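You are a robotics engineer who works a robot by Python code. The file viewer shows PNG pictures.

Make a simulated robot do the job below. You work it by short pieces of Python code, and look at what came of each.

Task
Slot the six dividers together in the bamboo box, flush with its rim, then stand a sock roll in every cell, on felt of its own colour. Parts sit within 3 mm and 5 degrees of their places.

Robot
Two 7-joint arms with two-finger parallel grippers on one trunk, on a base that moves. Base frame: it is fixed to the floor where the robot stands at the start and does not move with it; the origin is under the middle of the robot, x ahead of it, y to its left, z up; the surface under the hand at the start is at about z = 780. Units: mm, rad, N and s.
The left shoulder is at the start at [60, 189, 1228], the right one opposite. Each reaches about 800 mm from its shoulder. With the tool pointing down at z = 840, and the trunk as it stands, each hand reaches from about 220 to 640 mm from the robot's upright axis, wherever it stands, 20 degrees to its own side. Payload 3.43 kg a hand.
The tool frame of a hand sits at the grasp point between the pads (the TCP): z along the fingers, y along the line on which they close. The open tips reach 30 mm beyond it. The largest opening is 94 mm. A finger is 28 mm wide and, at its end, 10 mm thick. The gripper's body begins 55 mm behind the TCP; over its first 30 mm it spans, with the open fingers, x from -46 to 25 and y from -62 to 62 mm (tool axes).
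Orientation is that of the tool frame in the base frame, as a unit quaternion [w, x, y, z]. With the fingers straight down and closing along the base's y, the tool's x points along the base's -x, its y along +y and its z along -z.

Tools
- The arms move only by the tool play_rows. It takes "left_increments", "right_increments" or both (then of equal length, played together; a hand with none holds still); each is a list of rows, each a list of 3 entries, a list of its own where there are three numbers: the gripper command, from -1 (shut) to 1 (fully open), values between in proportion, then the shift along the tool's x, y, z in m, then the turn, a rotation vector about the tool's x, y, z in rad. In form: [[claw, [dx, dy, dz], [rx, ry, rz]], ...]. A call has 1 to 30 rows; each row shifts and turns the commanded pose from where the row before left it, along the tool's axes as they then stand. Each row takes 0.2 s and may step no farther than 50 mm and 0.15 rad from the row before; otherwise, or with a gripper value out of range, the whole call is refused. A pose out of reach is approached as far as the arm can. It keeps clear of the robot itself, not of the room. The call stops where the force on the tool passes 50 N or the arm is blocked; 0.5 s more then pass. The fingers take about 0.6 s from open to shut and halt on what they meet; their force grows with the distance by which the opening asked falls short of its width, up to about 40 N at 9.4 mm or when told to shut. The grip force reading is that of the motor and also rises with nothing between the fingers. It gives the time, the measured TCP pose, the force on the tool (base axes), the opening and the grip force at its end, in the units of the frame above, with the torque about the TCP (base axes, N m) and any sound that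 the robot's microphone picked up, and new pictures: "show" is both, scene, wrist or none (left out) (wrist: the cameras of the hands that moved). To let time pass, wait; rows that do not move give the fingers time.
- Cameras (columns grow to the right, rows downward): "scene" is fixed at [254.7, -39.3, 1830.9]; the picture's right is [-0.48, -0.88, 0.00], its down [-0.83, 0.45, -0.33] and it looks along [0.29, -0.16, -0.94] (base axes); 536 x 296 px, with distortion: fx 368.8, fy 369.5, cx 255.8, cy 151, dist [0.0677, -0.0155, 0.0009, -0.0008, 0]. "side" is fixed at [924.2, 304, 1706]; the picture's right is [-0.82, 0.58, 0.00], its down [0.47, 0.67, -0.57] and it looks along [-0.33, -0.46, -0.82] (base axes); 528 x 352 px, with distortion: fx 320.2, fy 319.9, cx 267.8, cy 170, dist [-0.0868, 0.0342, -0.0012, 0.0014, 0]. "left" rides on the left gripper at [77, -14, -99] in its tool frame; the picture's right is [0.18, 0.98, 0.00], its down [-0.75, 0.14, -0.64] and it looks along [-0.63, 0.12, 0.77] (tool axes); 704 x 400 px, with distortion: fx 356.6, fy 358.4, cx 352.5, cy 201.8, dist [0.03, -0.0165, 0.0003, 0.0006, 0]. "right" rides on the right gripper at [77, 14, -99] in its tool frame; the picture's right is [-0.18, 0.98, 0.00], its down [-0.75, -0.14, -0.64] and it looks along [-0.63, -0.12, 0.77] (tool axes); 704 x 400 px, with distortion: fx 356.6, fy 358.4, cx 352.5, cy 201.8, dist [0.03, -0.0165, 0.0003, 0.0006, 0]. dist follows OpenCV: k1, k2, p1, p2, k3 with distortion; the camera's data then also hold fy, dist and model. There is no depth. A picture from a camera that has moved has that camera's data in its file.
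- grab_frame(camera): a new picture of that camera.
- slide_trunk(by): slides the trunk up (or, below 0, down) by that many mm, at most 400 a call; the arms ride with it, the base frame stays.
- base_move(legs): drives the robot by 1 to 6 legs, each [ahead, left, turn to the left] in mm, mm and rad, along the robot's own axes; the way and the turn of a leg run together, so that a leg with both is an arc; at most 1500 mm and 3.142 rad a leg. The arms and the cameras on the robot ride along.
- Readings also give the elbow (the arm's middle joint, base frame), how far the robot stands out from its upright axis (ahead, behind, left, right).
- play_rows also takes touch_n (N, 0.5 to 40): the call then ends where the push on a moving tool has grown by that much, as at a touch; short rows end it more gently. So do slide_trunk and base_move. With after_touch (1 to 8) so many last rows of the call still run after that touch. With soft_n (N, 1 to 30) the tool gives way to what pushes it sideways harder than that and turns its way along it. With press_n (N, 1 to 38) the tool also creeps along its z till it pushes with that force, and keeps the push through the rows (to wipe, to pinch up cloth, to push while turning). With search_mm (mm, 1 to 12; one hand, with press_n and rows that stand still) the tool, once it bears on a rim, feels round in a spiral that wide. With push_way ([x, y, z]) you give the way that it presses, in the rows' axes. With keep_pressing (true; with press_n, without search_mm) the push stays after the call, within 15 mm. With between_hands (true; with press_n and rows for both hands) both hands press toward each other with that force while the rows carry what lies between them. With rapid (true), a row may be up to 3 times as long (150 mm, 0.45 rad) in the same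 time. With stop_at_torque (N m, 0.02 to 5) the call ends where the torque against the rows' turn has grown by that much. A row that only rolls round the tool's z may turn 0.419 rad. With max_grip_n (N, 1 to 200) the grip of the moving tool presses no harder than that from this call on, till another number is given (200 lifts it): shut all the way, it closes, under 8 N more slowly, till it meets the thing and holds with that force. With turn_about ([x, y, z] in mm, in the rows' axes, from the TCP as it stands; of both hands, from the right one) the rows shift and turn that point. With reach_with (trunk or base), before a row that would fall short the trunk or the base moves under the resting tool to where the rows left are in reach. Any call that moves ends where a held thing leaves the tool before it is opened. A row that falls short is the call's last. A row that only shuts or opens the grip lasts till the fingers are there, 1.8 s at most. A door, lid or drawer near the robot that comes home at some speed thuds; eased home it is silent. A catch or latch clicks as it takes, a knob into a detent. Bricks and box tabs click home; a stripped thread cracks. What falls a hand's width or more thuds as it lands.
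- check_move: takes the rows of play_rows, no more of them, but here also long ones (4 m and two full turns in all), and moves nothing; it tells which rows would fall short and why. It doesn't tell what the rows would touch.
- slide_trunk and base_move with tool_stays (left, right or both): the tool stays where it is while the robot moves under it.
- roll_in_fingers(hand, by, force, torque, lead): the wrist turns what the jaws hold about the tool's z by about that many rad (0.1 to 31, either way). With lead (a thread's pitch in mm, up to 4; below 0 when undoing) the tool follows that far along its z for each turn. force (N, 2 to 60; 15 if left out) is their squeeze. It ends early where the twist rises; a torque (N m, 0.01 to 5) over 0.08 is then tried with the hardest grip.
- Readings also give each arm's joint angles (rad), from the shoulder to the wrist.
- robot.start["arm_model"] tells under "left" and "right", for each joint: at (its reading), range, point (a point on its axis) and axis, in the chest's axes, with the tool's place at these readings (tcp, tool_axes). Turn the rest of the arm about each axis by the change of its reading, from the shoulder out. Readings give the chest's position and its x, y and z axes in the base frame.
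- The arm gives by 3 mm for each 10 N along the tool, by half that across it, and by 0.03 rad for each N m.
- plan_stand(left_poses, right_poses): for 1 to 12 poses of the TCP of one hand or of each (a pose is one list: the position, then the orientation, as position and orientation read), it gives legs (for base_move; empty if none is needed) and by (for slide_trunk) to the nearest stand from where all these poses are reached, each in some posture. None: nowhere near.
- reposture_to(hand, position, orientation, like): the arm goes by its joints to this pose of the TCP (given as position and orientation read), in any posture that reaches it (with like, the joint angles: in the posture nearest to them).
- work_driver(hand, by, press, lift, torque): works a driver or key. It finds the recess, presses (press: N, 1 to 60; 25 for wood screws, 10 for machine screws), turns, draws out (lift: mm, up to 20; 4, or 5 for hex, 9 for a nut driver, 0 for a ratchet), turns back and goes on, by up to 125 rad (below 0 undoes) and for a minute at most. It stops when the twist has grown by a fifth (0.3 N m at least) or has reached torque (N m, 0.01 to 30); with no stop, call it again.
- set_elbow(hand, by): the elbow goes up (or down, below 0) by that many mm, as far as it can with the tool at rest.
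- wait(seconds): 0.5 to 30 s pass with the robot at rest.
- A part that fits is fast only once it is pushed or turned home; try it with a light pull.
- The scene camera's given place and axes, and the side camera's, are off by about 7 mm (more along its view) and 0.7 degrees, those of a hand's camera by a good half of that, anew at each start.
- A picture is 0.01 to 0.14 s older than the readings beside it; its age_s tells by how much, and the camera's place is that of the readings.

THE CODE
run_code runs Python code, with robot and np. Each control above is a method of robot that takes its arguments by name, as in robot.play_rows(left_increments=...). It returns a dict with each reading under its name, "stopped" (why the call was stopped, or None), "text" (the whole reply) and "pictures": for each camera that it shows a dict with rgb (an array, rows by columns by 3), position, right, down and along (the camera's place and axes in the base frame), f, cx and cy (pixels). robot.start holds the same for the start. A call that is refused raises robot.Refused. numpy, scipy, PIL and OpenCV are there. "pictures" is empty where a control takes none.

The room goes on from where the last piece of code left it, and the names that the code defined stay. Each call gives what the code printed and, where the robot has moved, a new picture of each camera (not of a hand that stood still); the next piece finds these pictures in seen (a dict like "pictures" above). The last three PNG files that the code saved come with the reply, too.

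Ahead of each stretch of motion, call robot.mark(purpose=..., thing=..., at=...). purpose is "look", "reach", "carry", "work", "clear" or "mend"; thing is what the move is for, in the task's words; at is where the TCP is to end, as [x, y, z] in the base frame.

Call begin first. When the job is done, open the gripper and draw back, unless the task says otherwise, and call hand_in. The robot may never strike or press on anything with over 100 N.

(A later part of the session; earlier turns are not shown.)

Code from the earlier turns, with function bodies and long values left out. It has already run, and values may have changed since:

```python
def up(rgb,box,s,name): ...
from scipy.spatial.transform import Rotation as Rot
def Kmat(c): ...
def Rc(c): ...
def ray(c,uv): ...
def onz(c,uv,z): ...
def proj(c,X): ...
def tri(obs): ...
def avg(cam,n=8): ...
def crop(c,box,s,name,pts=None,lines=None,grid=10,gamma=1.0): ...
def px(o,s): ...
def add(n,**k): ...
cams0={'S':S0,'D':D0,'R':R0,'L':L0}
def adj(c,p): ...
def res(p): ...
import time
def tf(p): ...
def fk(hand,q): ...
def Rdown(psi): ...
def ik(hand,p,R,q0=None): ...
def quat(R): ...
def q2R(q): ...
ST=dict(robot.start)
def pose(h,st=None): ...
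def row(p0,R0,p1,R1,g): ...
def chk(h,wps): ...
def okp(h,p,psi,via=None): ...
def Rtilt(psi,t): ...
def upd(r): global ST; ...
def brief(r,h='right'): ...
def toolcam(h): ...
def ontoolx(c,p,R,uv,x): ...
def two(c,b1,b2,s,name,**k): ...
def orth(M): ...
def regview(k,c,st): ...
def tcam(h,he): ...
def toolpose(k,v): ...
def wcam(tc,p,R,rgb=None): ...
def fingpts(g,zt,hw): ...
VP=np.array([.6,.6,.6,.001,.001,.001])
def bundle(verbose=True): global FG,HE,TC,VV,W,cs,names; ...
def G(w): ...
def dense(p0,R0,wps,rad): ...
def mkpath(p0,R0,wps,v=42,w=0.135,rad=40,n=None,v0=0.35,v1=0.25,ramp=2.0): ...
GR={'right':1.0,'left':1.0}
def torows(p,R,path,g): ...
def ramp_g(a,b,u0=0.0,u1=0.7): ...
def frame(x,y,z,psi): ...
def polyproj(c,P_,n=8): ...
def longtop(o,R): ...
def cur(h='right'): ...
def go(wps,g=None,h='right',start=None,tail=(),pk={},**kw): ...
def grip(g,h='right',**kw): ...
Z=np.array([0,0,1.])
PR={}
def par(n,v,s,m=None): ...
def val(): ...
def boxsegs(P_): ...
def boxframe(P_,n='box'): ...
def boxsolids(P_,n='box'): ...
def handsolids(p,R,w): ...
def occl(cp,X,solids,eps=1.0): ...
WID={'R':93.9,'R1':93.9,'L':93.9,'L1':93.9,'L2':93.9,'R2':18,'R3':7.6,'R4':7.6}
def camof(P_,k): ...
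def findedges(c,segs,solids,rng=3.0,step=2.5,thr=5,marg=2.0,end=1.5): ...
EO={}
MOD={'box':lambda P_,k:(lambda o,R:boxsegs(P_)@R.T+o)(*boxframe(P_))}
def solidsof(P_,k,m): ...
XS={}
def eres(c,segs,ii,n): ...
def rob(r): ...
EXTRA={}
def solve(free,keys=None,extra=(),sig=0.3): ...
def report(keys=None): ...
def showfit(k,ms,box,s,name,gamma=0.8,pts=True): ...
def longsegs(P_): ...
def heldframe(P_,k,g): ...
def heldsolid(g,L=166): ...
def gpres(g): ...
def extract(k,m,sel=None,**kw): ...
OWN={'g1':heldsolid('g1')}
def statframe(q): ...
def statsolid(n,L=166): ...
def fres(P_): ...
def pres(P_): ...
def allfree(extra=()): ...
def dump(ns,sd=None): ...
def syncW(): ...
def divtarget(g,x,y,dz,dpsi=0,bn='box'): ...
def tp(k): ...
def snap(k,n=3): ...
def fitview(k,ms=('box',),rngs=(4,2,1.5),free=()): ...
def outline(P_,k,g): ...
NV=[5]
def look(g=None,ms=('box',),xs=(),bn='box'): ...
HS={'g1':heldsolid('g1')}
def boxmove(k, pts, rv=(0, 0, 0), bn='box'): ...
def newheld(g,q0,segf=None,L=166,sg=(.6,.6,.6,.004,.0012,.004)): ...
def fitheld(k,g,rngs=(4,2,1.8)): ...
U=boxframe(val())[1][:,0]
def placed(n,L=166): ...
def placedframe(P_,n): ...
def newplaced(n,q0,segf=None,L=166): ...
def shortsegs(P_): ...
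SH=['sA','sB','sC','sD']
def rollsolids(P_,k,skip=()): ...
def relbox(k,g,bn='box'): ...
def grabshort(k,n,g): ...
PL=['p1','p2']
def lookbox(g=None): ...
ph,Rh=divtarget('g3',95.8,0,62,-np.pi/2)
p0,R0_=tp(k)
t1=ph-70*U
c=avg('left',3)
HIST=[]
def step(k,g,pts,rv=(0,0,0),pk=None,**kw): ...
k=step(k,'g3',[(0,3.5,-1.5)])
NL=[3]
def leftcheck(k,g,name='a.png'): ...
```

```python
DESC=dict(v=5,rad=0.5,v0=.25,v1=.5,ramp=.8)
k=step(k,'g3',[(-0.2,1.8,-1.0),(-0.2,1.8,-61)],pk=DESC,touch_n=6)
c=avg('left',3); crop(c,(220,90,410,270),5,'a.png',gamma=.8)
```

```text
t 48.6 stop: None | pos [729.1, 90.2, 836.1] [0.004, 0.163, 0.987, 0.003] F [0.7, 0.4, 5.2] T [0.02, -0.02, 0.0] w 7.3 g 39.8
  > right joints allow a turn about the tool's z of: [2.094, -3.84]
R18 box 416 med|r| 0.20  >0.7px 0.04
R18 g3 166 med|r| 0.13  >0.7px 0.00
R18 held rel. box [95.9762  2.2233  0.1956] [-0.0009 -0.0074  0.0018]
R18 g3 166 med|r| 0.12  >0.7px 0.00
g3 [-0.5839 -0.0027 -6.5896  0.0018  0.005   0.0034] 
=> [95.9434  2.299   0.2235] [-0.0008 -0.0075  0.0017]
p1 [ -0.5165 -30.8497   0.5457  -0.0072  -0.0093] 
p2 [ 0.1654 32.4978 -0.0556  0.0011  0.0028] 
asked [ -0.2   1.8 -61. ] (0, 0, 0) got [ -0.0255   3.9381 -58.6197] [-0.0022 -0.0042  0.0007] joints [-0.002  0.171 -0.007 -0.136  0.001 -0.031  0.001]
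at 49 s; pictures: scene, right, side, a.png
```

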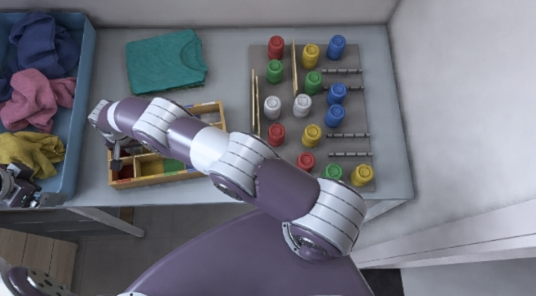

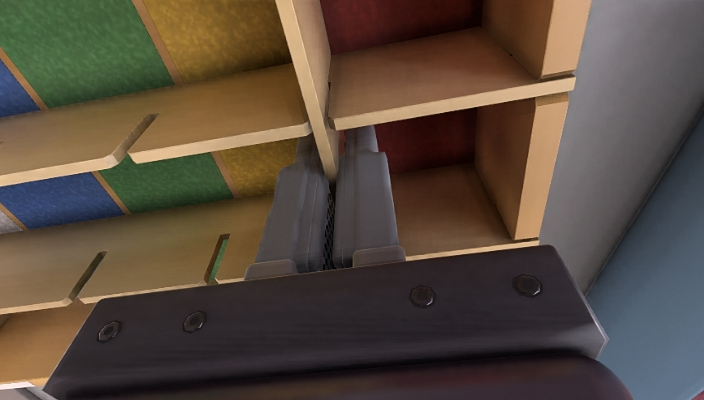

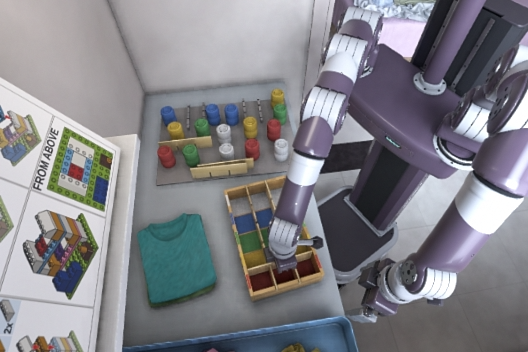

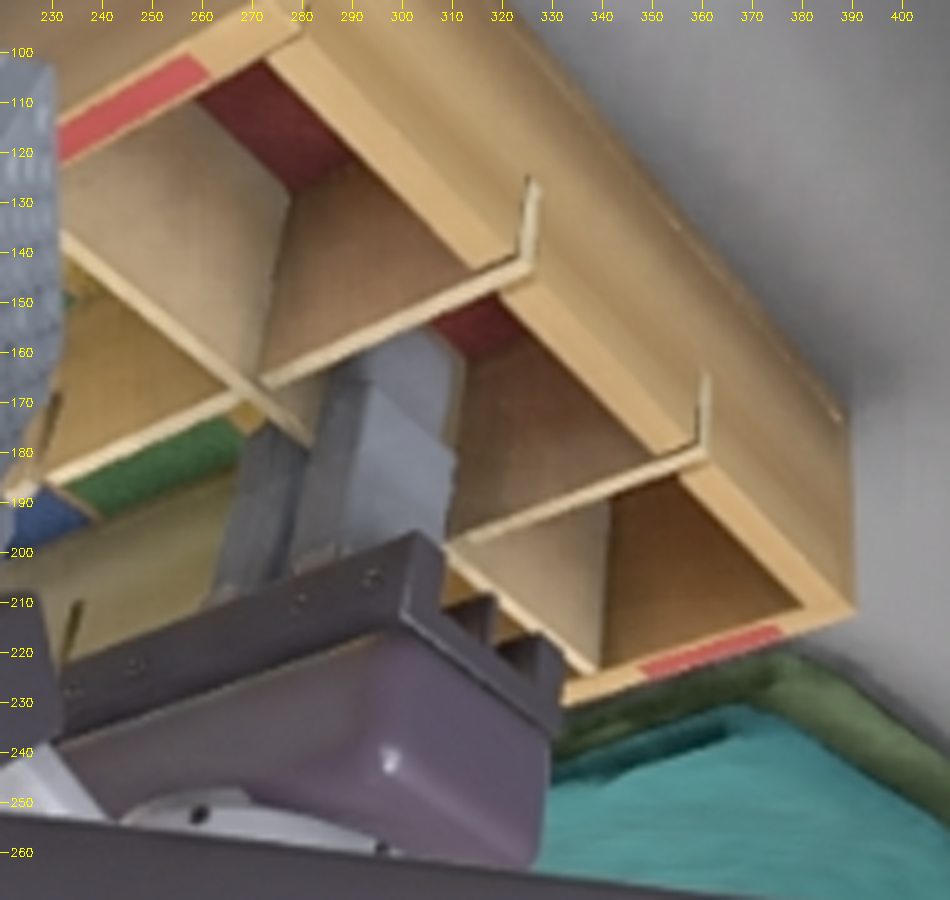

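```python
k18=k
showfit('R17',['g3'],(305,30,350,110),14,'a.png'); crop(cams0['R17'],(305,30,350,110),14,'b.png',gamma=.8)
showfit('R18',['g3','box']+PL,(0,0,704,280),2,'c.png')
dump(['vR16','vR17','vR18'])
```

```text
vR16 [ 0.2899 -0.7119  0.0166  0.0008  0.0013 -0.0002] 
vR17 [ 1.6067 -0.4563 -0.3987  0.0021  0.0002  0.0012] 
vR18 [-0.0533 -0.1549 -0.5408  0.0027  0.0008  0.0004]
at 49 s; pictures: a.png, b.png, c.png
```

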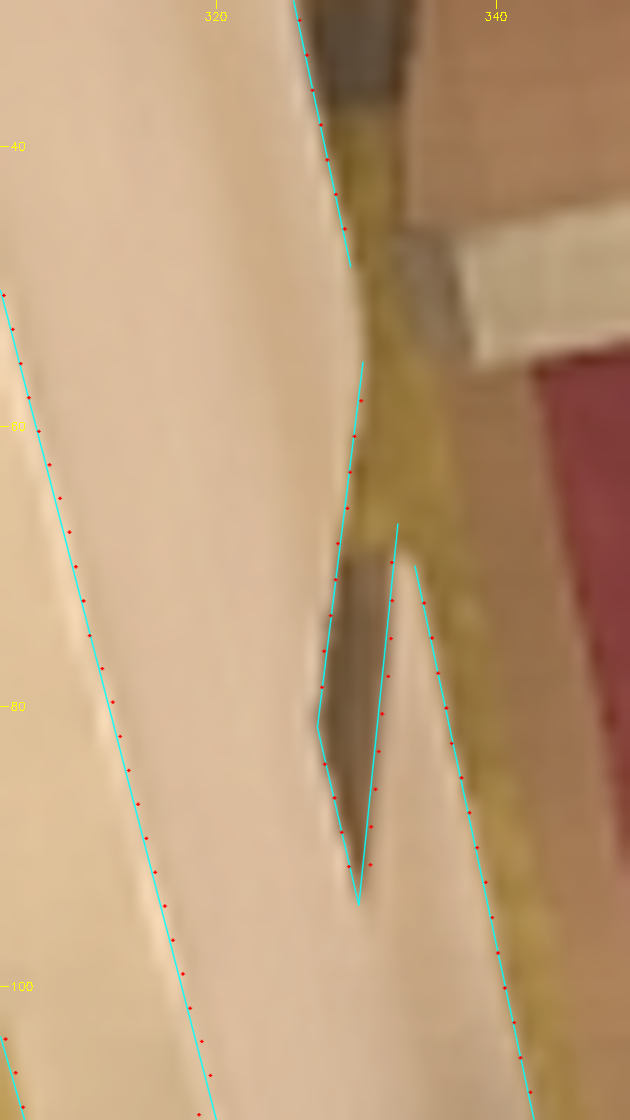

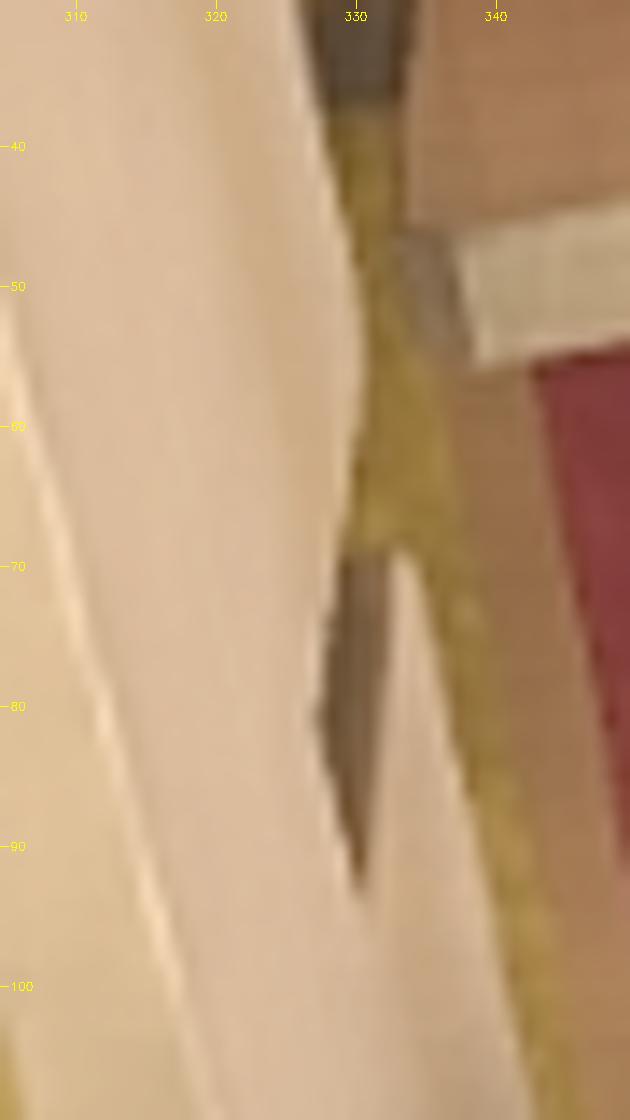

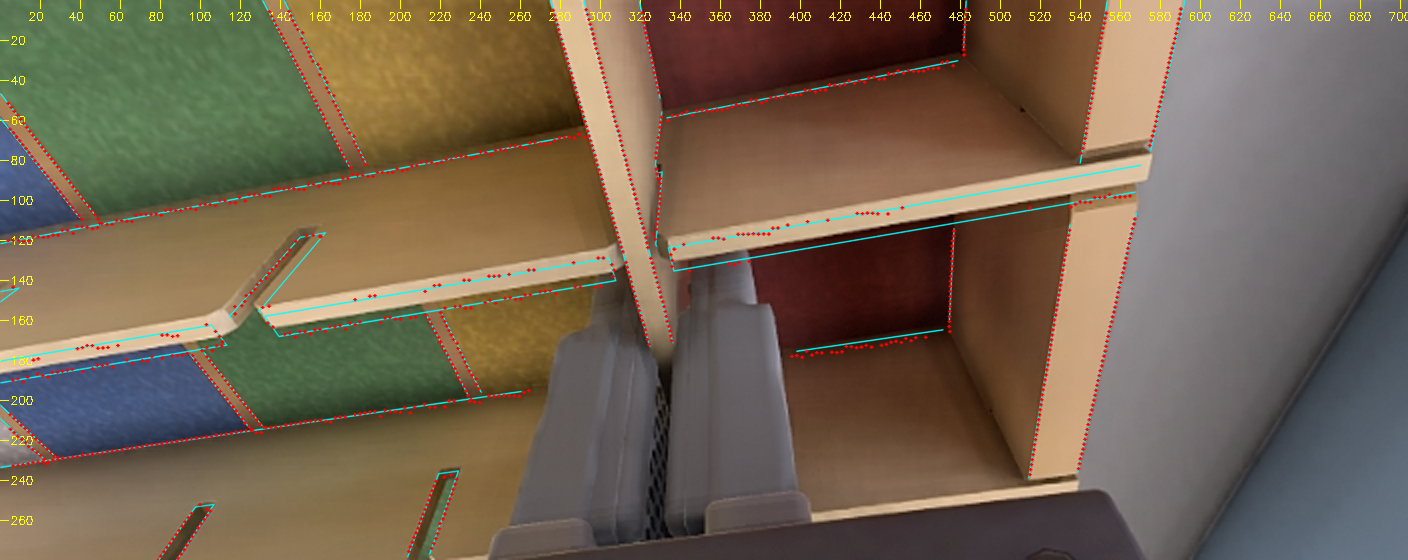

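```python
PR['p1'][0][:]=PR['p1'][1][:]=[-1.0,-31.97,0,-.0026,.002]; PR['p2'][0][:]=PR['p2'][1][:]=[.3,32.35,0,-.0005,.0026]
PR['vR18'][0][:]=0; PR['vR18'][0][:3]=[1.5,-.5,0]
fitview('R18',['box']+PL,rngs=(5,3,2,1.5)); print(relbox('R18','g3'))
# faster solver: only re-evaluate the blocks that a parameter touches
def solve(free,keys=None,extra=(),sig=0.3,iters=12):
    keys=list(EO) if keys is None else keys
    class Spy(dict):
        def __getitem__(s,n): s.used.add(n); return dict.__getitem__(s,n)
    def blk(k,m):
        ii,n,w,_=EO[k,m]
        return lambda P_:rob(eres(camof(P_,k),MOD[m](P_,k),ii,n)/sig)*w
    B=[blk(*km) for km in keys]+[EXTRA[e] for e in extra]
    P0=val(); sz=[P0[n].size for n in free]; ix=np.r_[0,np.cumsum(sz)]
    sg=np.concatenate([PR[n][2].ravel() for n in free]); x0=np.concatenate([P0[n].ravel() for n in free]); mu=np.concatenate([PR[n][1].ravel() for n in free])
    dep=[];ln=[]
    for b in B: s=Spy(P0); s.used=set(); ln.append(len(b(s))); dep.append(s.used)
    off=len(x0)+np.r_[0,np.cumsum(ln)].astype(int)
    def un(z):
        x=x0+z*sg; P_=dict(P0); P_.update({n:x[ix[i]:ix[i+1]] for i,n in enumerate(free)}); return P_,x
    def res(z):
        P_,x=un(z); return np.concatenate([(x-mu)/sg]+[b(P_) for b in B])
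    def jac(z):
        P_,x=un(z); J=np.zeros((off[-1],len(z))); J[:len(z)]=np.eye(len(z)); r0=[b(P_) for b in B]
        for i,n in enumerate(free):
            bs=[j for j in range(len(B)) if n in dep[j]]
            for a in range(sz[i]):
                Q=dict(P_); v=P_[n].copy(); v[a]+=1e-5*sg[ix[i]+a]; Q[n]=v
                for j in bs: J[off[j]:off[j+1],ix[i]+a]=(B[j](Q)-r0[j])/1e-5
        return J
    z=np.zeros(len(x0)); r=res(z); lam=1e-4
    for it in range(iters*2):
        J=jac(z); A=J.T@J; g=J.T@r; ok=False
        for t in range(8):
            dz=-np.linalg.solve(A+lam*np.diag(np.diag(A)),g); r2=res(z+dz)
            if r2@r2<r@r: ok=True; break
            lam*=8
        if not ok: break
        gain=r@r-r2@r2; z=z+dz; r=r2; lam/=6
        if gain<0.01: break
    P_,x=un(z)
    for n in free: PR[n][0]=P_[n].copy()
    sd=np.sqrt(np.diag(np.linalg.inv(A)))*sg
    return {n:sd[ix[i]:ix[i+1]] for i,n in enumerate(free)}
r14=px((0,0),1)
good=['L1','L2','L3','R4','R5','R6','R7','R8','R11','R12','R16','R17']
keys=[(v,'box') for v in good+['S','D']]+[(v,m) for v in('R','R1','R2') for m in('r1','r2')]+[('R3','r2'),('R','sD'),('R14','sD'),('R1','sA'),('R1','sB'),('R1','sC'),('R2','sC'),('D','sA')]+[(v,m) for v in('R16','R17') for m in PL]
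for v in('R16','R17'):
    for m in PL: extract(v,m,rng=1.8,thr=3)
free=['heR','heL','heS','heD','fg','box','bd','r1','r2','W','p1','p2']+SH+['v'+v for v in good+['R','R1','R2','R3','R14']]
t0=time.time(); sd=solve(free,keys,['fing','pts','sz','sends']); print(time.time()-t0)
dump([n for n in free if n!='W'],sd); syncW()
```

```text
R18 box 427 med|r| 0.20  >0.7px 0.04
R18 p1 210 med|r| 0.30  >0.7px 0.30
R18 p2 645 med|r| 0.11  >0.7px 0.03
(array([95.88 ,  0.468,  0.327]), array([-0.   , -0.008,  0.001]))
4.481289625167847
heR [ 2.1615  4.9886 -1.2636 -0.0007 -0.0028 -0.0017] [0.2206 0.1551 0.5265 0.0004 0.0004 0.0008]
heL [ 5.19    2.4549 -4.5881 -0.005   0.003   0.0025] [0.3032 0.2295 0.6065 0.0008 0.0008 0.001 ]
heS [-4.5611  3.1821  0.5706 -0.0036  0.0071 -0.0107] [2.3723 2.3953 1.1414 0.0022 0.0021 0.0009]
heD [-0.7154  3.8939  2.5841 -0.0054  0.0028 -0.0027] [2.2232 2.345  1.0861 0.0023 0.0022 0.0013]
fg [ 0.6606 30.4827 14.1204] [0.1486 0.5435 0.1706]
box [699.5574   0.0165 842.4809   1.2396] [0.2166 0.1942 0.5338 0.0008]
bd [166.7855 157.8579 102.455   94.0286  55.5727  63.9026  30.0391  20.0805   3.      98.6      4.5     61.    ] [0.1458 0.138  0.0952 0.0871 0.0606 0.0569 0.0293 0.0238 0.5    1.     1.     3.    ]
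r1 [ 543.5789 -533.4414  844.5709   -0.4834    0.0053] [0.3642 0.2821 0.6502 0.001  0.0016]
r2 [ 528.5593 -561.5854  844.5977   -0.4832    0.0042] [0.3616 0.3027 0.6427 0.001  0.0014]
p1 [ -1.1707 -32.1694  -0.1363  -0.0024   0.001 ] [0.1496 0.1364 0.1794 0.0004 0.0015]
p2 [ 0.2968 32.1513  0.0186 -0.0006  0.0017] [0.1178 0.1164 0.1666 0.0004 0.001 ]
sA [ 709.0636 -281.1709  842.4171   -0.4832   -0.0001] [0.4355 0.353  0.5362 0.0022 0.0019]
sB [ 681.3044 -281.9354  842.4318   -0.458     0.0006] [0.4031 0.3302 0.542  0.0024 0.0018]
sC [ 750.6595 -448.913   842.3864   -0.4676   -0.0002] [0.3617 0.3164 0.5403 0.0015 0.0015]
sD [ 514.7999 -296.6293  842.3933    1.0877    0.001 ] [0.3621 0.3201 0.5417 0.0011 0.0012]
vL1 [-0.4964 -0.2757 -0.0622  0.0008  0.      0.0001] [0.2901 0.2669 0.3588 0.0008 0.0008 0.0007]
vL2 [-0.5132  0.5717 -0.2383 -0.0002  0.0005 -0.0003] [0.3443 0.3599 0.394  0.0008 0.0008 0.0007]
vL3 [-0.2953  0.3781 -0.3087  0.      0.0002  0.    ] [0.3445 0.3642 0.4126 0.0008 0.0008 0.0007]
vR4 [-0.2017 -0.6203  0.739   0.0005 -0.0006 -0.0003] [0.2468 0.2451 0.2098 0.0006 0.0008 0.0005]
vR5 [ 0.0717 -0.2859  0.3663 -0.0001 -0.0006  0.0001] [0.2041 0.2127 0.1989 0.0006 0.0008 0.0005]
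vR6 [ 0.067   0.9827 -0.0403 -0.0009 -0.     -0.    ] [0.2005 0.2117 0.1947 0.0006 0.0007 0.0005]
vR7 [ 0.7781 -0.1677 -0.1817 -0.0003 -0.0005  0.0003] [0.1969 0.2102 0.1966 0.0006 0.0007 0.0005]
vR8 [ 0.3961  0.1412  0.4292  0.0006 -0.0004  0.0004] [0.1974 0.2081 0.2002 0.0007 0.0008 0.0006]
vR11 [-0.2218  0.0085 -0.6087 -0.0007  0.0008 -0.    ] [0.1969 0.213  0.1988 0.0006 0.0007 0.0005]
vR12 [-0.1512 -0.1132 -0.7183  0.0004  0.0007  0.0004] [0.1907 0.2098 0.2042 0.0006 0.0007 0.0006]
vR16 [-0.2346 -0.4016  0.4005 -0.0003  0.0007 -0.0011] [0.248  0.2581 0.2019 0.0005 0.0006 0.0005]
vR17 [ 1.107  -0.1668 -0.0332  0.001  -0.0003  0.0007] [0.2484 0.2571 0.2016 0.0005 0.0006 0.0005]
vR [-0.5002 -0.1943  0.2918  0.0005  0.      0.0006] [0.3319 0.3215 0.3469 0.0008 0.0009 0.0006]
vR1 [ 0.904   0.2116 -0.0223 -0.0007 -0.0001  0.0004] [0.3003 0.2983 0.3124 0.0008 0.0009 0.0007]
vR2 [-0.4091 -0.382  -0.9992  0.0006 -0.0003  0.0001] [0.2959 0.2926 0.2966 0.0009 0.0009 0.0007]
vR3 [-0.5233  0.5919  0.1497 -0.0011 -0.0006 -0.0016] [0.3006 0.3182 0.3492 0.0009 0.0009 0.0009]
vR14 [ 0.1848 -0.3813  0.4461  0.      0.0002  0.0001] [0.3418 0.36   0.4814 0.001  0.0009 0.0008]
at 49 s; pictures: none, as the robot has not moved
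```

```python
fitview('R18',['box']+PL,rngs=(2,1.5))
class Cmd:
    def __init__(s,p,R): s.p=p.copy(); s.R=R.copy(); s.P=np.diag([1.5**2]*3+[.005**2]*3)
    def play(s,rows,stopped=False):
        p0=s.p.copy()
        for g,d,w in rows: s.p=s.p+s.R@np.array(d)*1000; s.R=s.R@Rot.from_rotvec(w).as_matrix()
        D=s.p-p0; Fm=np.eye(6); Fm[:3,3:]=-np.array([[0,-D[2],D[1]],[D[2],0,-D[0]],[-D[1],D[0],0]])
        s.P=Fm@s.P@Fm.T+np.diag([.1**2]*3+[.0002**2]*3)
        if stopped: s.P[:3,:3]+=np.outer(D,D)/(D@D+1e-9)*60**2+np.eye(3)*.5
    def see(s,p,R,sp=1.2):
        y=np.r_[p-s.p,Rot.from_matrix(R@s.R.T).as_rotvec()]; K=s.P@np.linalg.inv(s.P+np.diag([sp**2]*3+[.004**2]*3)); d=K@y
        s.p=s.p+d[:3]; s.R=Rot.from_rotvec(d[3:]).as_matrix()@s.R; s.P=(np.eye(6)-K)@s.P
        with np.printoptions(precision=4): print('   actual-cmd',y[:3].round(1),y[3:].round(4))
CM=Cmd(*tp('R18')); CM.p[2]-=1.5
def play(rows,see=True,**kw):
    t=robot.check_move(right_increments=rows)['text']; assert t.startswith('every'),t
    r=upd(robot.play_rows(right_increments=rows,**kw)); GR['right']=rows[-1][0]; brief(r)
    for line in r['text'].split('\n'):
        if not line.startswith(('t:','left_','right_','right joints','trunk','robot x','stands','chest','stopped in')): print('  >',line)
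    CM.play(rows,r['stopped'] is not None)
    if see: CM.see(*cur())
    return r
def go(wps,g=None,start=None,tail=(),pk={},**kw):
    p,R=start or (CM.p,CM.R); g=GR['right'] if g is None else g
    rows=torows(p,R,mkpath(p,R,wps,**pk),g)+[[t,[0,0,0],[0,0,0]] for t in tail]
    assert len(rows)<=30,len(rows)
    return play(rows,**kw)
def grip(g,**kw): return play([[g,[0,0,0],[0,0,0]]],see=False,**kw)
p0,R0_=CM.p.copy(),CM.R.copy()
robot.mark(purpose='clear',thing='short divider',at=(p0+[0,0,90]).round().tolist())
grip(G(18))
newplaced('p3',[95.9,.3,0,-np.pi/2,0],shortsegs,92.5); PL.append('p3')
q=PR['sC'][0]; tg=q[:3]+[0,0,-7]; Rg=Rdown(q[3])
robot.mark(purpose='reach',thing='second short divider',at=tg.round().tolist())
r=go([(p0+[0,0,88],R0_),(tg+[0,0,90],Rg),(tg,Rg)],pk=dict(rad=25,v1=.15,ramp=2.5))
NV[0]+=1;k='R%d'%NV[0]; snap(k); XS[k]=[OWN['sC'],rollsolids]
showfit(k,['sC'],(120,0,560,280),2,'a.png')
```

```text
R18 box 426 med|r| 0.18  >0.7px 0.02
R18 p1 177 med|r| 0.25  >0.7px 0.09
R18 p2 643 med|r| 0.12  >0.7px 0.04
t 49.6 stop: None | pos [729.3, 90.9, 835.3] [0.004, 0.164, 0.986, 0.002] F [0.9, 0.4, -0.7] T [0.01, 0.02, 0.04] w 18.3 g 0.0
t 54.2 stop: None | pos [749.0, -447.7, 837.0] [0.003, 0.233, 0.972, -0.003] F [-0.4, -0.8, -0.2] T [0.01, -0.01, -0.02] w 18.3 g 0.1
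   actual-cmd [-1.   0.7  0.9] [-0.0068 -0.0027 -0.0032]
at 54 s; pictures: scene, right, side, a.png
```

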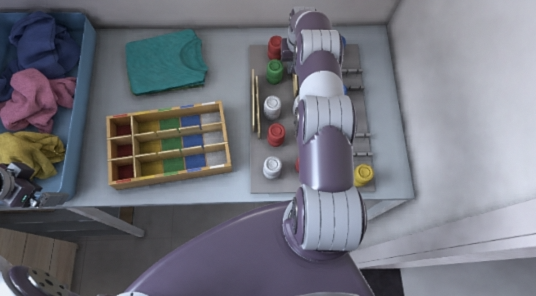

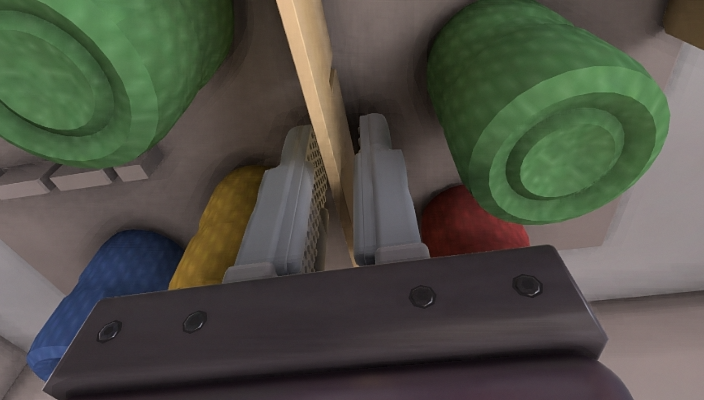

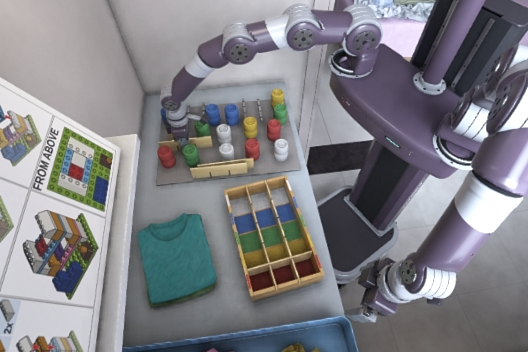

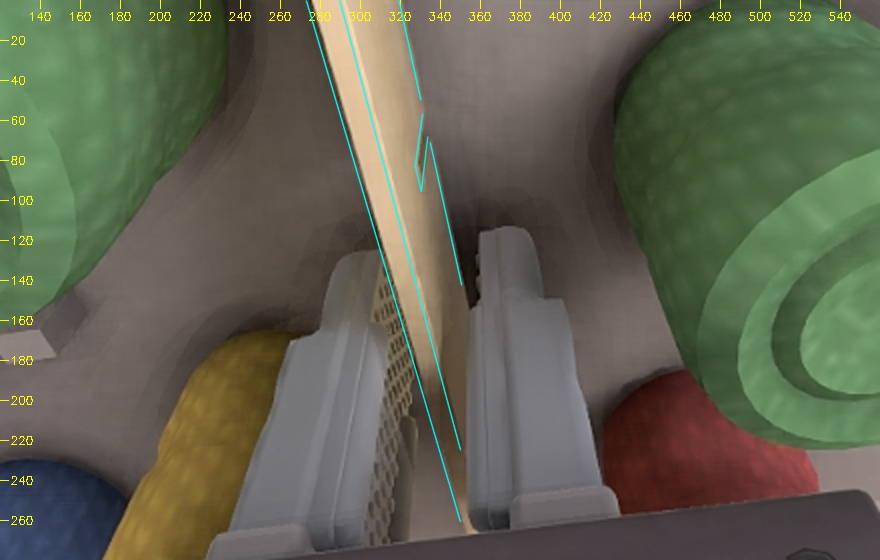

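```python
def lookbox(g=None,refit=False):
    NV[0]+=1; k='R%d'%NV[0]; snap(k); XS[k]=([HS[g]] if g else [])+[OWN[n] for n in PL]
    fitview(k,['box']+PL,rngs=(5,3,2,1.5)); dump(['v'+k])
    if g:
        fitheld(k,g,(3,2,1.8))
        with np.printoptions(precision=4): print('=>',*relbox(k,g))
    if refit:
        for n in PL: PR[n][1][:]=PR[n][0]
        solve(['v'+k]+PL,[(k,m) for m in ['box']+PL if (k,m) in EO])
        for m in PL: extract(k,m,rng=1.6,thr=3)
        solve(['v'+k]+PL,[(k,m) for m in ['box']+PL if (k,m) in EO]); dump(PL)
        if g:
            with np.printoptions(precision=4): print('=>',*relbox(k,g))
    return k
def fitview(k,ms=('box',),rngs=(4,2,1.5),free=()):
    for i,rng in enumerate(rngs):
        ks=[(k,m) for m in ms if extract(k,m,rng=rng)]
        sd=solve(['v'+k]+list(free),ks,sig=.3 if i==len(rngs)-1 else (1.2 if i==0 else .6))
    report(ks); return sd
def nominalheld(g):
    q=PR[g][0]; q[1]=0.0; q[3]=.0012; q[5]=.0026
k=grabshort(k,'sC','g4'); nominalheld('g4')
ph,Rh=divtarget('g4',-96.2,0,62,-np.pi/2); p0,R0_=CM.p.copy(),CM.R.copy()
t1=ph-25*U; t1[2]=935
robot.mark(purpose='carry',thing='second short divider',at=(ph-62*Z).round().tolist())
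r=go([(p0+[0,0,106],R0_),(t1,Rh),(ph,Rh)],pk=dict(rad=[25,35],v0=0.25,v1=.15))
k=lookbox('g4',True)
showfit(k,['box','g4']+PL,(0,0,704,280),2,'a.png')
```

```text
R19 sC 246 med|r| 0.13  >0.7px 0.04
in hand [-0.886  0.396 -5.624] [-0.004  0.006 -0.003]
t 54.8 stop: None | pos [749.3, -448.3, 835.8] [0.003, 0.233, 0.972, -0.003] F [-0.3, -0.8, 0.0] T [0.02, -0.02, 0.03] w 7.3 g 40.4
R20 g4 193 med|r| 0.14  >0.7px 0.02
g4 [-0.0159 -0.1388 -6.261  -0.0033  0.0058  0.0013] 
t 58.2 stop: None | pos [667.8, -91.2, 899.4] [0.003, 0.163, 0.987, -0.001] F [0.7, 0.4, -0.1] T [-0.03, 0.01, 0.03] w 7.3 g 39.8
   actual-cmd [0.1 0.1 1. ] [-0.0015  0.0005  0.0024]
R21 box 588 med|r| 0.20  >0.7px 0.07
R21 p1 394 med|r| 0.21  >0.7px 0.08
R21 p2 319 med|r| 0.20  >0.7px 0.04
R21 p3 71 med|r| 0.23  >0.7px 0.38
vR21 [ 0.473  -0.3068 -0.4236  0.0007 -0.      0.0005] 
R21 g4 194 med|r| 0.18  >0.7px 0.10
g4 [-0.3689 -0.2087 -5.9929  0.0008  0.0056  0.0037] 
=> [-96.4418  -0.9335  62.3187] [-0.      0.0005  0.0018]
p1 [ -0.4286 -31.8356   0.1273  -0.0005   0.0036] 
p2 [ 0.6747 32.0329  0.0965 -0.0012  0.0002] 
p3 [96.1611  0.2702  0.3778 -1.5719 -0.0014] 
=> [-96.1137  -0.9669  62.5306] [0.001  0.0024 0.0015]
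at 58 s; pictures: scene, right, side, a.png
```

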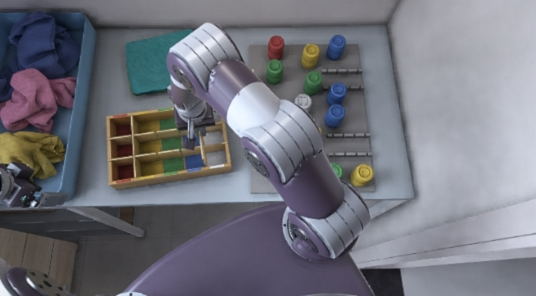

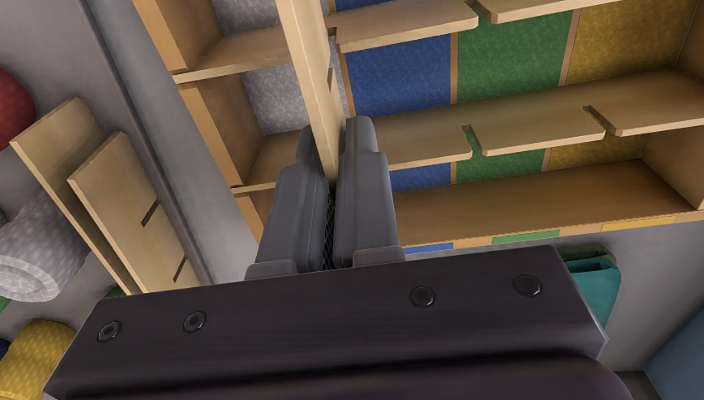

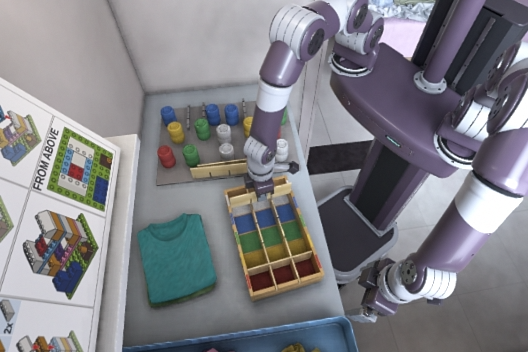

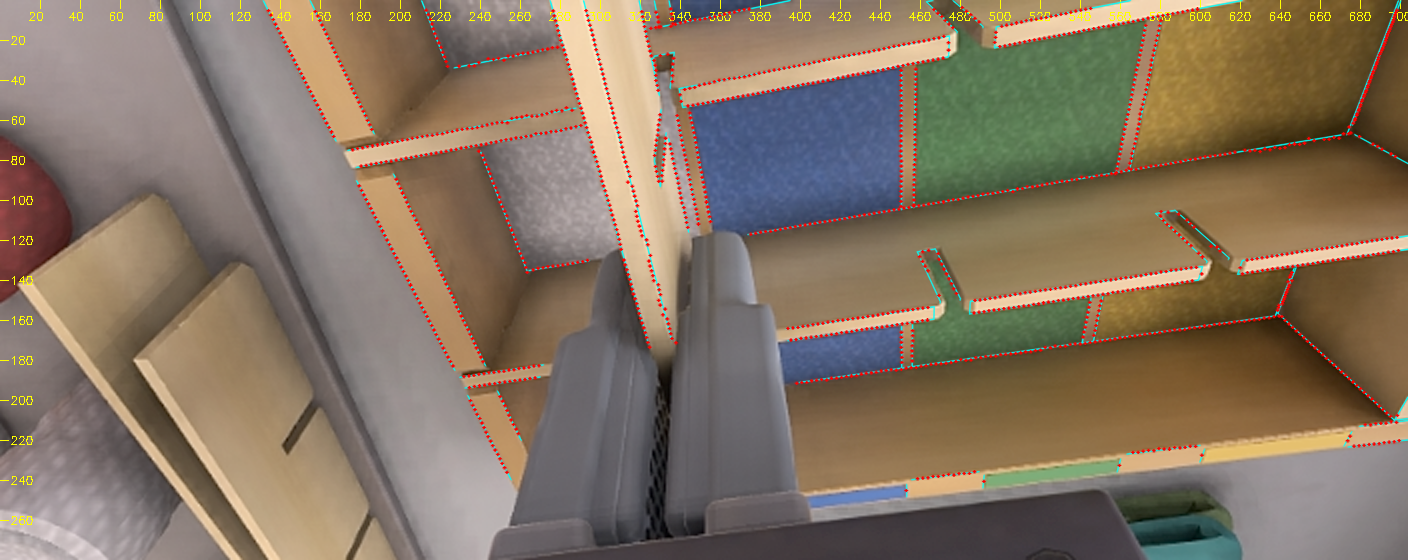

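```python
k=step(k,'g4',[(0.1,0.9,-3),(0.1,0.9,-64.8)],pk=dict(DESC,v0=.4),touch_n=6)
```

```text
t 61.7 stop: stopped in row 14 (right hand): the force on the tool changed by as much as was asked; the commanded pose now lies on the row's line, as far along as the tool got | pos [668.3, -91.6, 837.3] [0.004, 0.164, 0.987, 0.0] F [0.8, 0.9, 0.2] T [-0.01, 0.02, -0.03] w 7.3 g 39.7
   actual-cmd [ 0.8 -1.6  3. ] [-0.0003 -0.0004 -0.0011]
R22 box 414 med|r| 0.15  >0.7px 0.00
R22 p1 244 med|r| 0.25  >0.7px 0.06
R22 p2 589 med|r| 0.15  >0.7px 0.04
vR22 [-0.7624  0.3733 -0.0502 -0.0008  0.0002  0.0022] 
R22 g4 164 med|r| 0.12  >0.7px 0.00
g4 [-0.1648 -0.1311 -6.1852  0.0019  0.0057  0.0028] 
=> [-97.1703   0.3339   0.4327] [-0.0004  0.0018  0.0015]
asked [  0.1   0.9 -64.8] (0, 0, 0) got [ -1.0566   1.3008 -62.0979] [-0.0014 -0.0005 -0.0001] joints [ 0.002  0.176  0.021 -0.128 -0.002 -0.071  0.004]
at 62 s; pictures: scene, right, side
```

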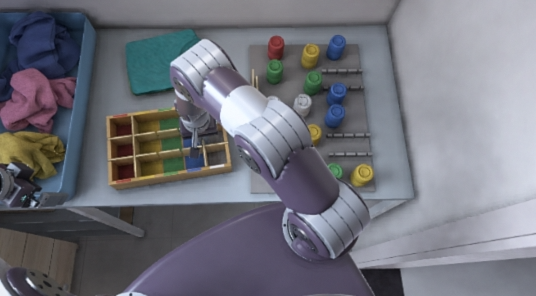

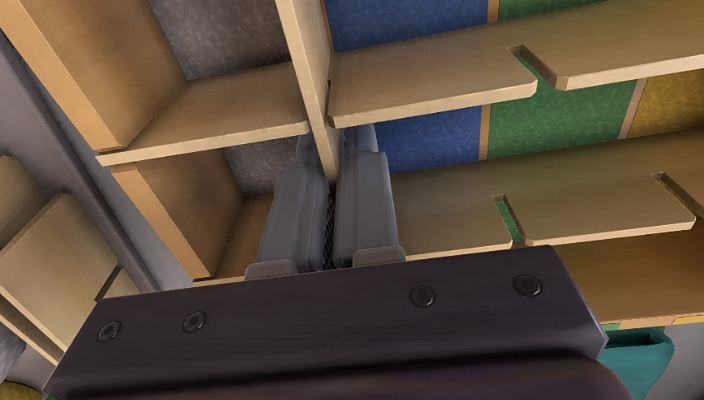

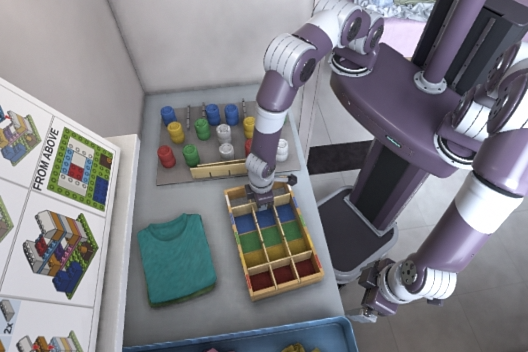

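```python
p0,R0_=CM.p.copy(),CM.R.copy()
newplaced('p4',[-97,.3,0,-np.pi/2,0],shortsegs,92.5); PL.append('p4')
XS['R21']=[HS['g4']]+[OWN[n] for n in PL[:3]]+[OWN['sA'],OWN['sB'],rollsolids]
for rng in(3,1.6):
    ks=[('R21',n) for n in('sA','sB') if extract('R21',n,rng=rng,thr=3)]
    sd=solve(['sA','sB'],ks+[('R1','sA'),('R1','sB'),('D','sA')],['sends'])
dump(['sA','sB'],sd); report(ks)
oA,RA=statframe(PR['sA'][0]); oB,RB=statframe(PR['sB'][0])
print('sB far end in sA frame',(oB-RB[:,0]*93.08-oA)@RA)
tc=tcam('R',PR['heR'][0]); print('rib start',ontoolx(tc,np.zeros(3),np.eye(3),(207,177),13),ontoolx(tc,np.zeros(3),np.eye(3),(231,220.5),-12.5),'tip',ontoolx(tc,np.zeros(3),np.eye(3),(223.3,139.6),14))
robot.mark(purpose='clear',thing='second short divider',at=(p0+[0,0,65]).round().tolist())
grip(G(16))
tg=oA+RA[:,0]*-84.5; tg[2]=oA[2]+30.5+9; Rg=Rdown(PR['sA'][0][3])
robot.mark(purpose='reach',thing='third short divider',at=(tg-21*Z).round().tolist())
r=go([(p0+[0,0,72],R0_),(tg+[0,0,30],Rg),(tg,Rg)],pk=dict(rad=22,v1=.15,ramp=2.5))
NV[0]+=1;k='R%d'%NV[0]; snap(k); XS[k]=[OWN['sA'],OWN['sB'],rollsolids]
showfit(k,['sA','sB'],(220,0,440,280),4,'a.png'); crop(cams0[k],(220,0,440,280),4,'b.png',gamma=.8)
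```

```text
sA [ 709.3571 -281.3086  842.4255   -0.4835    0.0012] [0.0705 0.0574 0.0518 0.0009 0.0012]
sB [ 681.7168 -282.1734  842.5007   -0.4579    0.0001] [0.0682 0.0535 0.0595 0.0012 0.0016]
R21 sA 248 med|r| 0.11  >0.7px 0.01
R21 sB 223 med|r| 0.12  >0.7px 0.01
sB far end in sA frame [-68.98  -11.233  -0.062]
rib start [ 13.    -47.15    5.359] [-12.5   -49.808   9.521] tip [ 14.    -47.705  30.4  ]
t 62.3 stop: None | pos [668.1, -91.7, 836.4] [0.004, 0.164, 0.987, 0.0] F [0.3, -1.8, 0.2] T [0.01, 0.02, -0.01] w 16.3 g 0.0
t 65.9 stop: None | pos [784.1, -320.7, 883.9] [-0.002, 0.24, 0.971, 0.0] F [0.1, 0.7, 0.1] T [-0.01, -0.03, 0.01] w 16.3 g 0.0
   actual-cmd [-0.8  0.4  2.4] [-0.0008  0.0033 -0.0006]
at 66 s; pictures: scene, right, side, a.png, b.png
```

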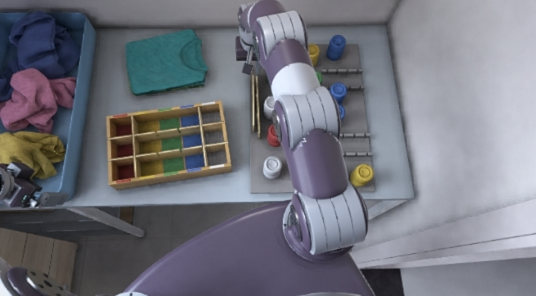

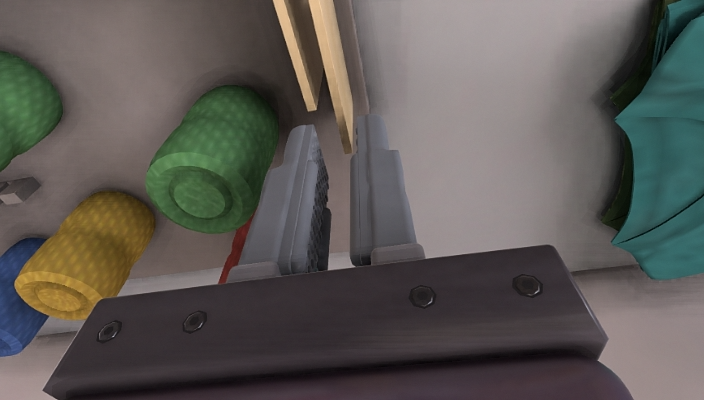

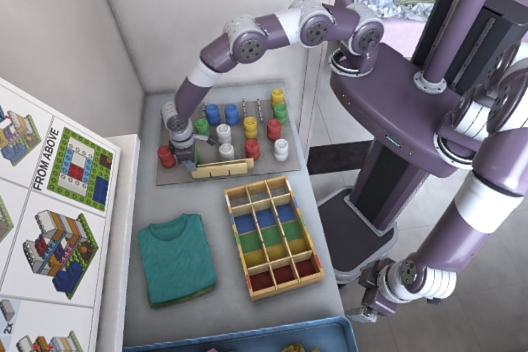

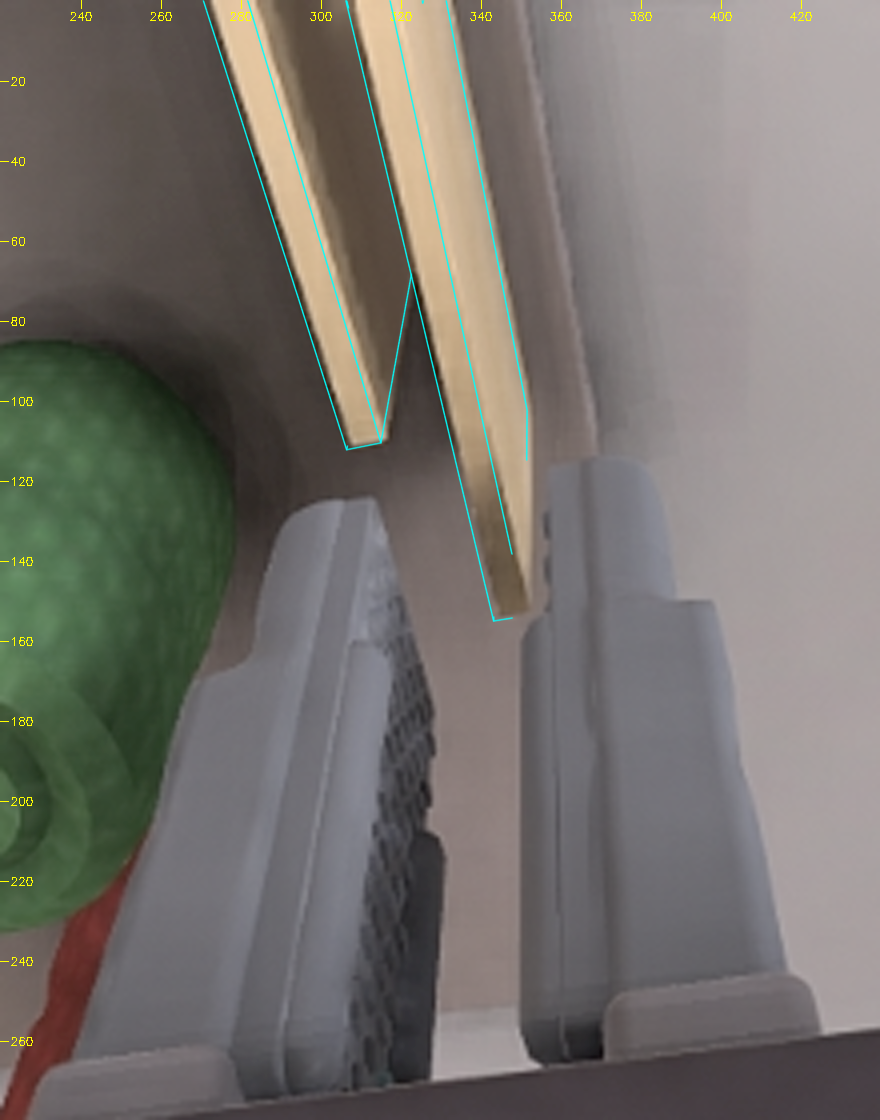

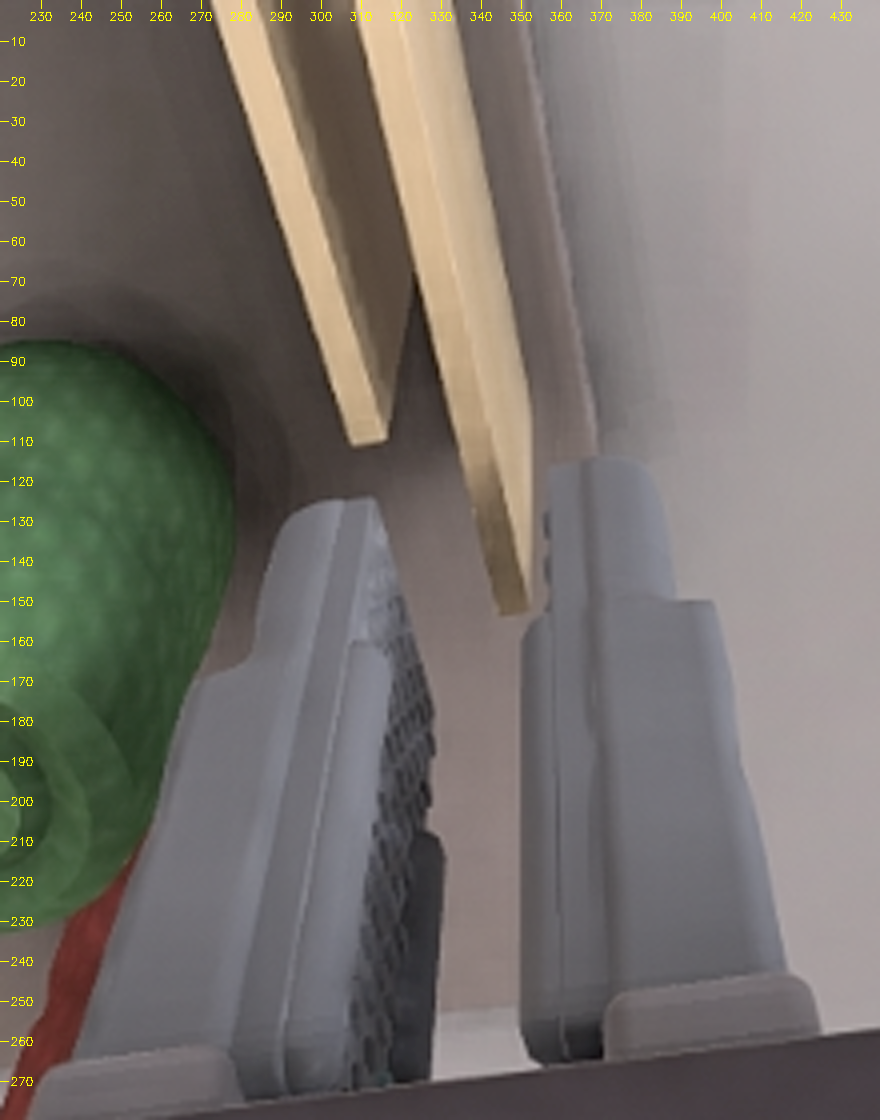

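```python
fitview(k,['sA','sB'],rngs=(3,2,1.5)); dump(['v'+k])
def inframe(k,n):
    p,R=tp(k); o,Rd=statframe(PR[n][0]); return (p-o)@Rd,Rot.from_matrix(Rd.T@R).as_rotvec()
a,rv=inframe(k,'sA'); print(a,rv)
p,R=tp(k); want=np.array([-85.3,0,-17.5]); d=RA@(want-a)
R1_=RA@Rot.from_rotvec(rv*.4).as_matrix()
r=go([(p+d*[1,1,.25],R1_),(p+d,R1_)],start=(p,R),pk=dict(v=6,rad=2,v0=.5,v1=.5,ramp=.8),touch_n=2.5)
NV[0]+=1;k='R%d'%NV[0]; snap(k); XS[k]=[OWN['sA'],OWN['sB'],rollsolids]
fitview(k,['sA','sB'],rngs=(4,2,1.5)); dump(['v'+k]); print(inframe(k,'sA'))
showfit(k,['sA','sB'],(220,0,440,280),4,'a.png')
```

```text
R23 sA 149 med|r| 0.10  >0.7px 0.09
R23 sB 103 med|r| 0.09  >0.7px 0.01
vR23 [-0.059  -0.7205 -0.0896 -0.0001  0.      0.0003] 
[-83.914  -0.741 -41.851] [0.001 0.003 0.   ]
t 67.3 stop: None | pos [785.7, -318.6, 859.0] [-0.002, 0.24, 0.971, 0.0] F [0.3, 0.0, -0.6] T [0.0, 0.02, -0.01] w 16.3 g 0.0
   actual-cmd [-0.2  1.7  0.3] [ 0.0007  0.0057 -0.0016]
R24 sA 190 med|r| 0.12  >0.7px 0.13
R24 sB 130 med|r| 0.10  >0.7px 0.00
vR24 [-0.5964 -1.6379 -0.2039  0.      0.0001  0.0007] 
(array([-84.914,   0.361, -16.538]), array([0.001, 0.004, 0.001]))
at 67 s; pictures: scene, right, side, a.png
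```

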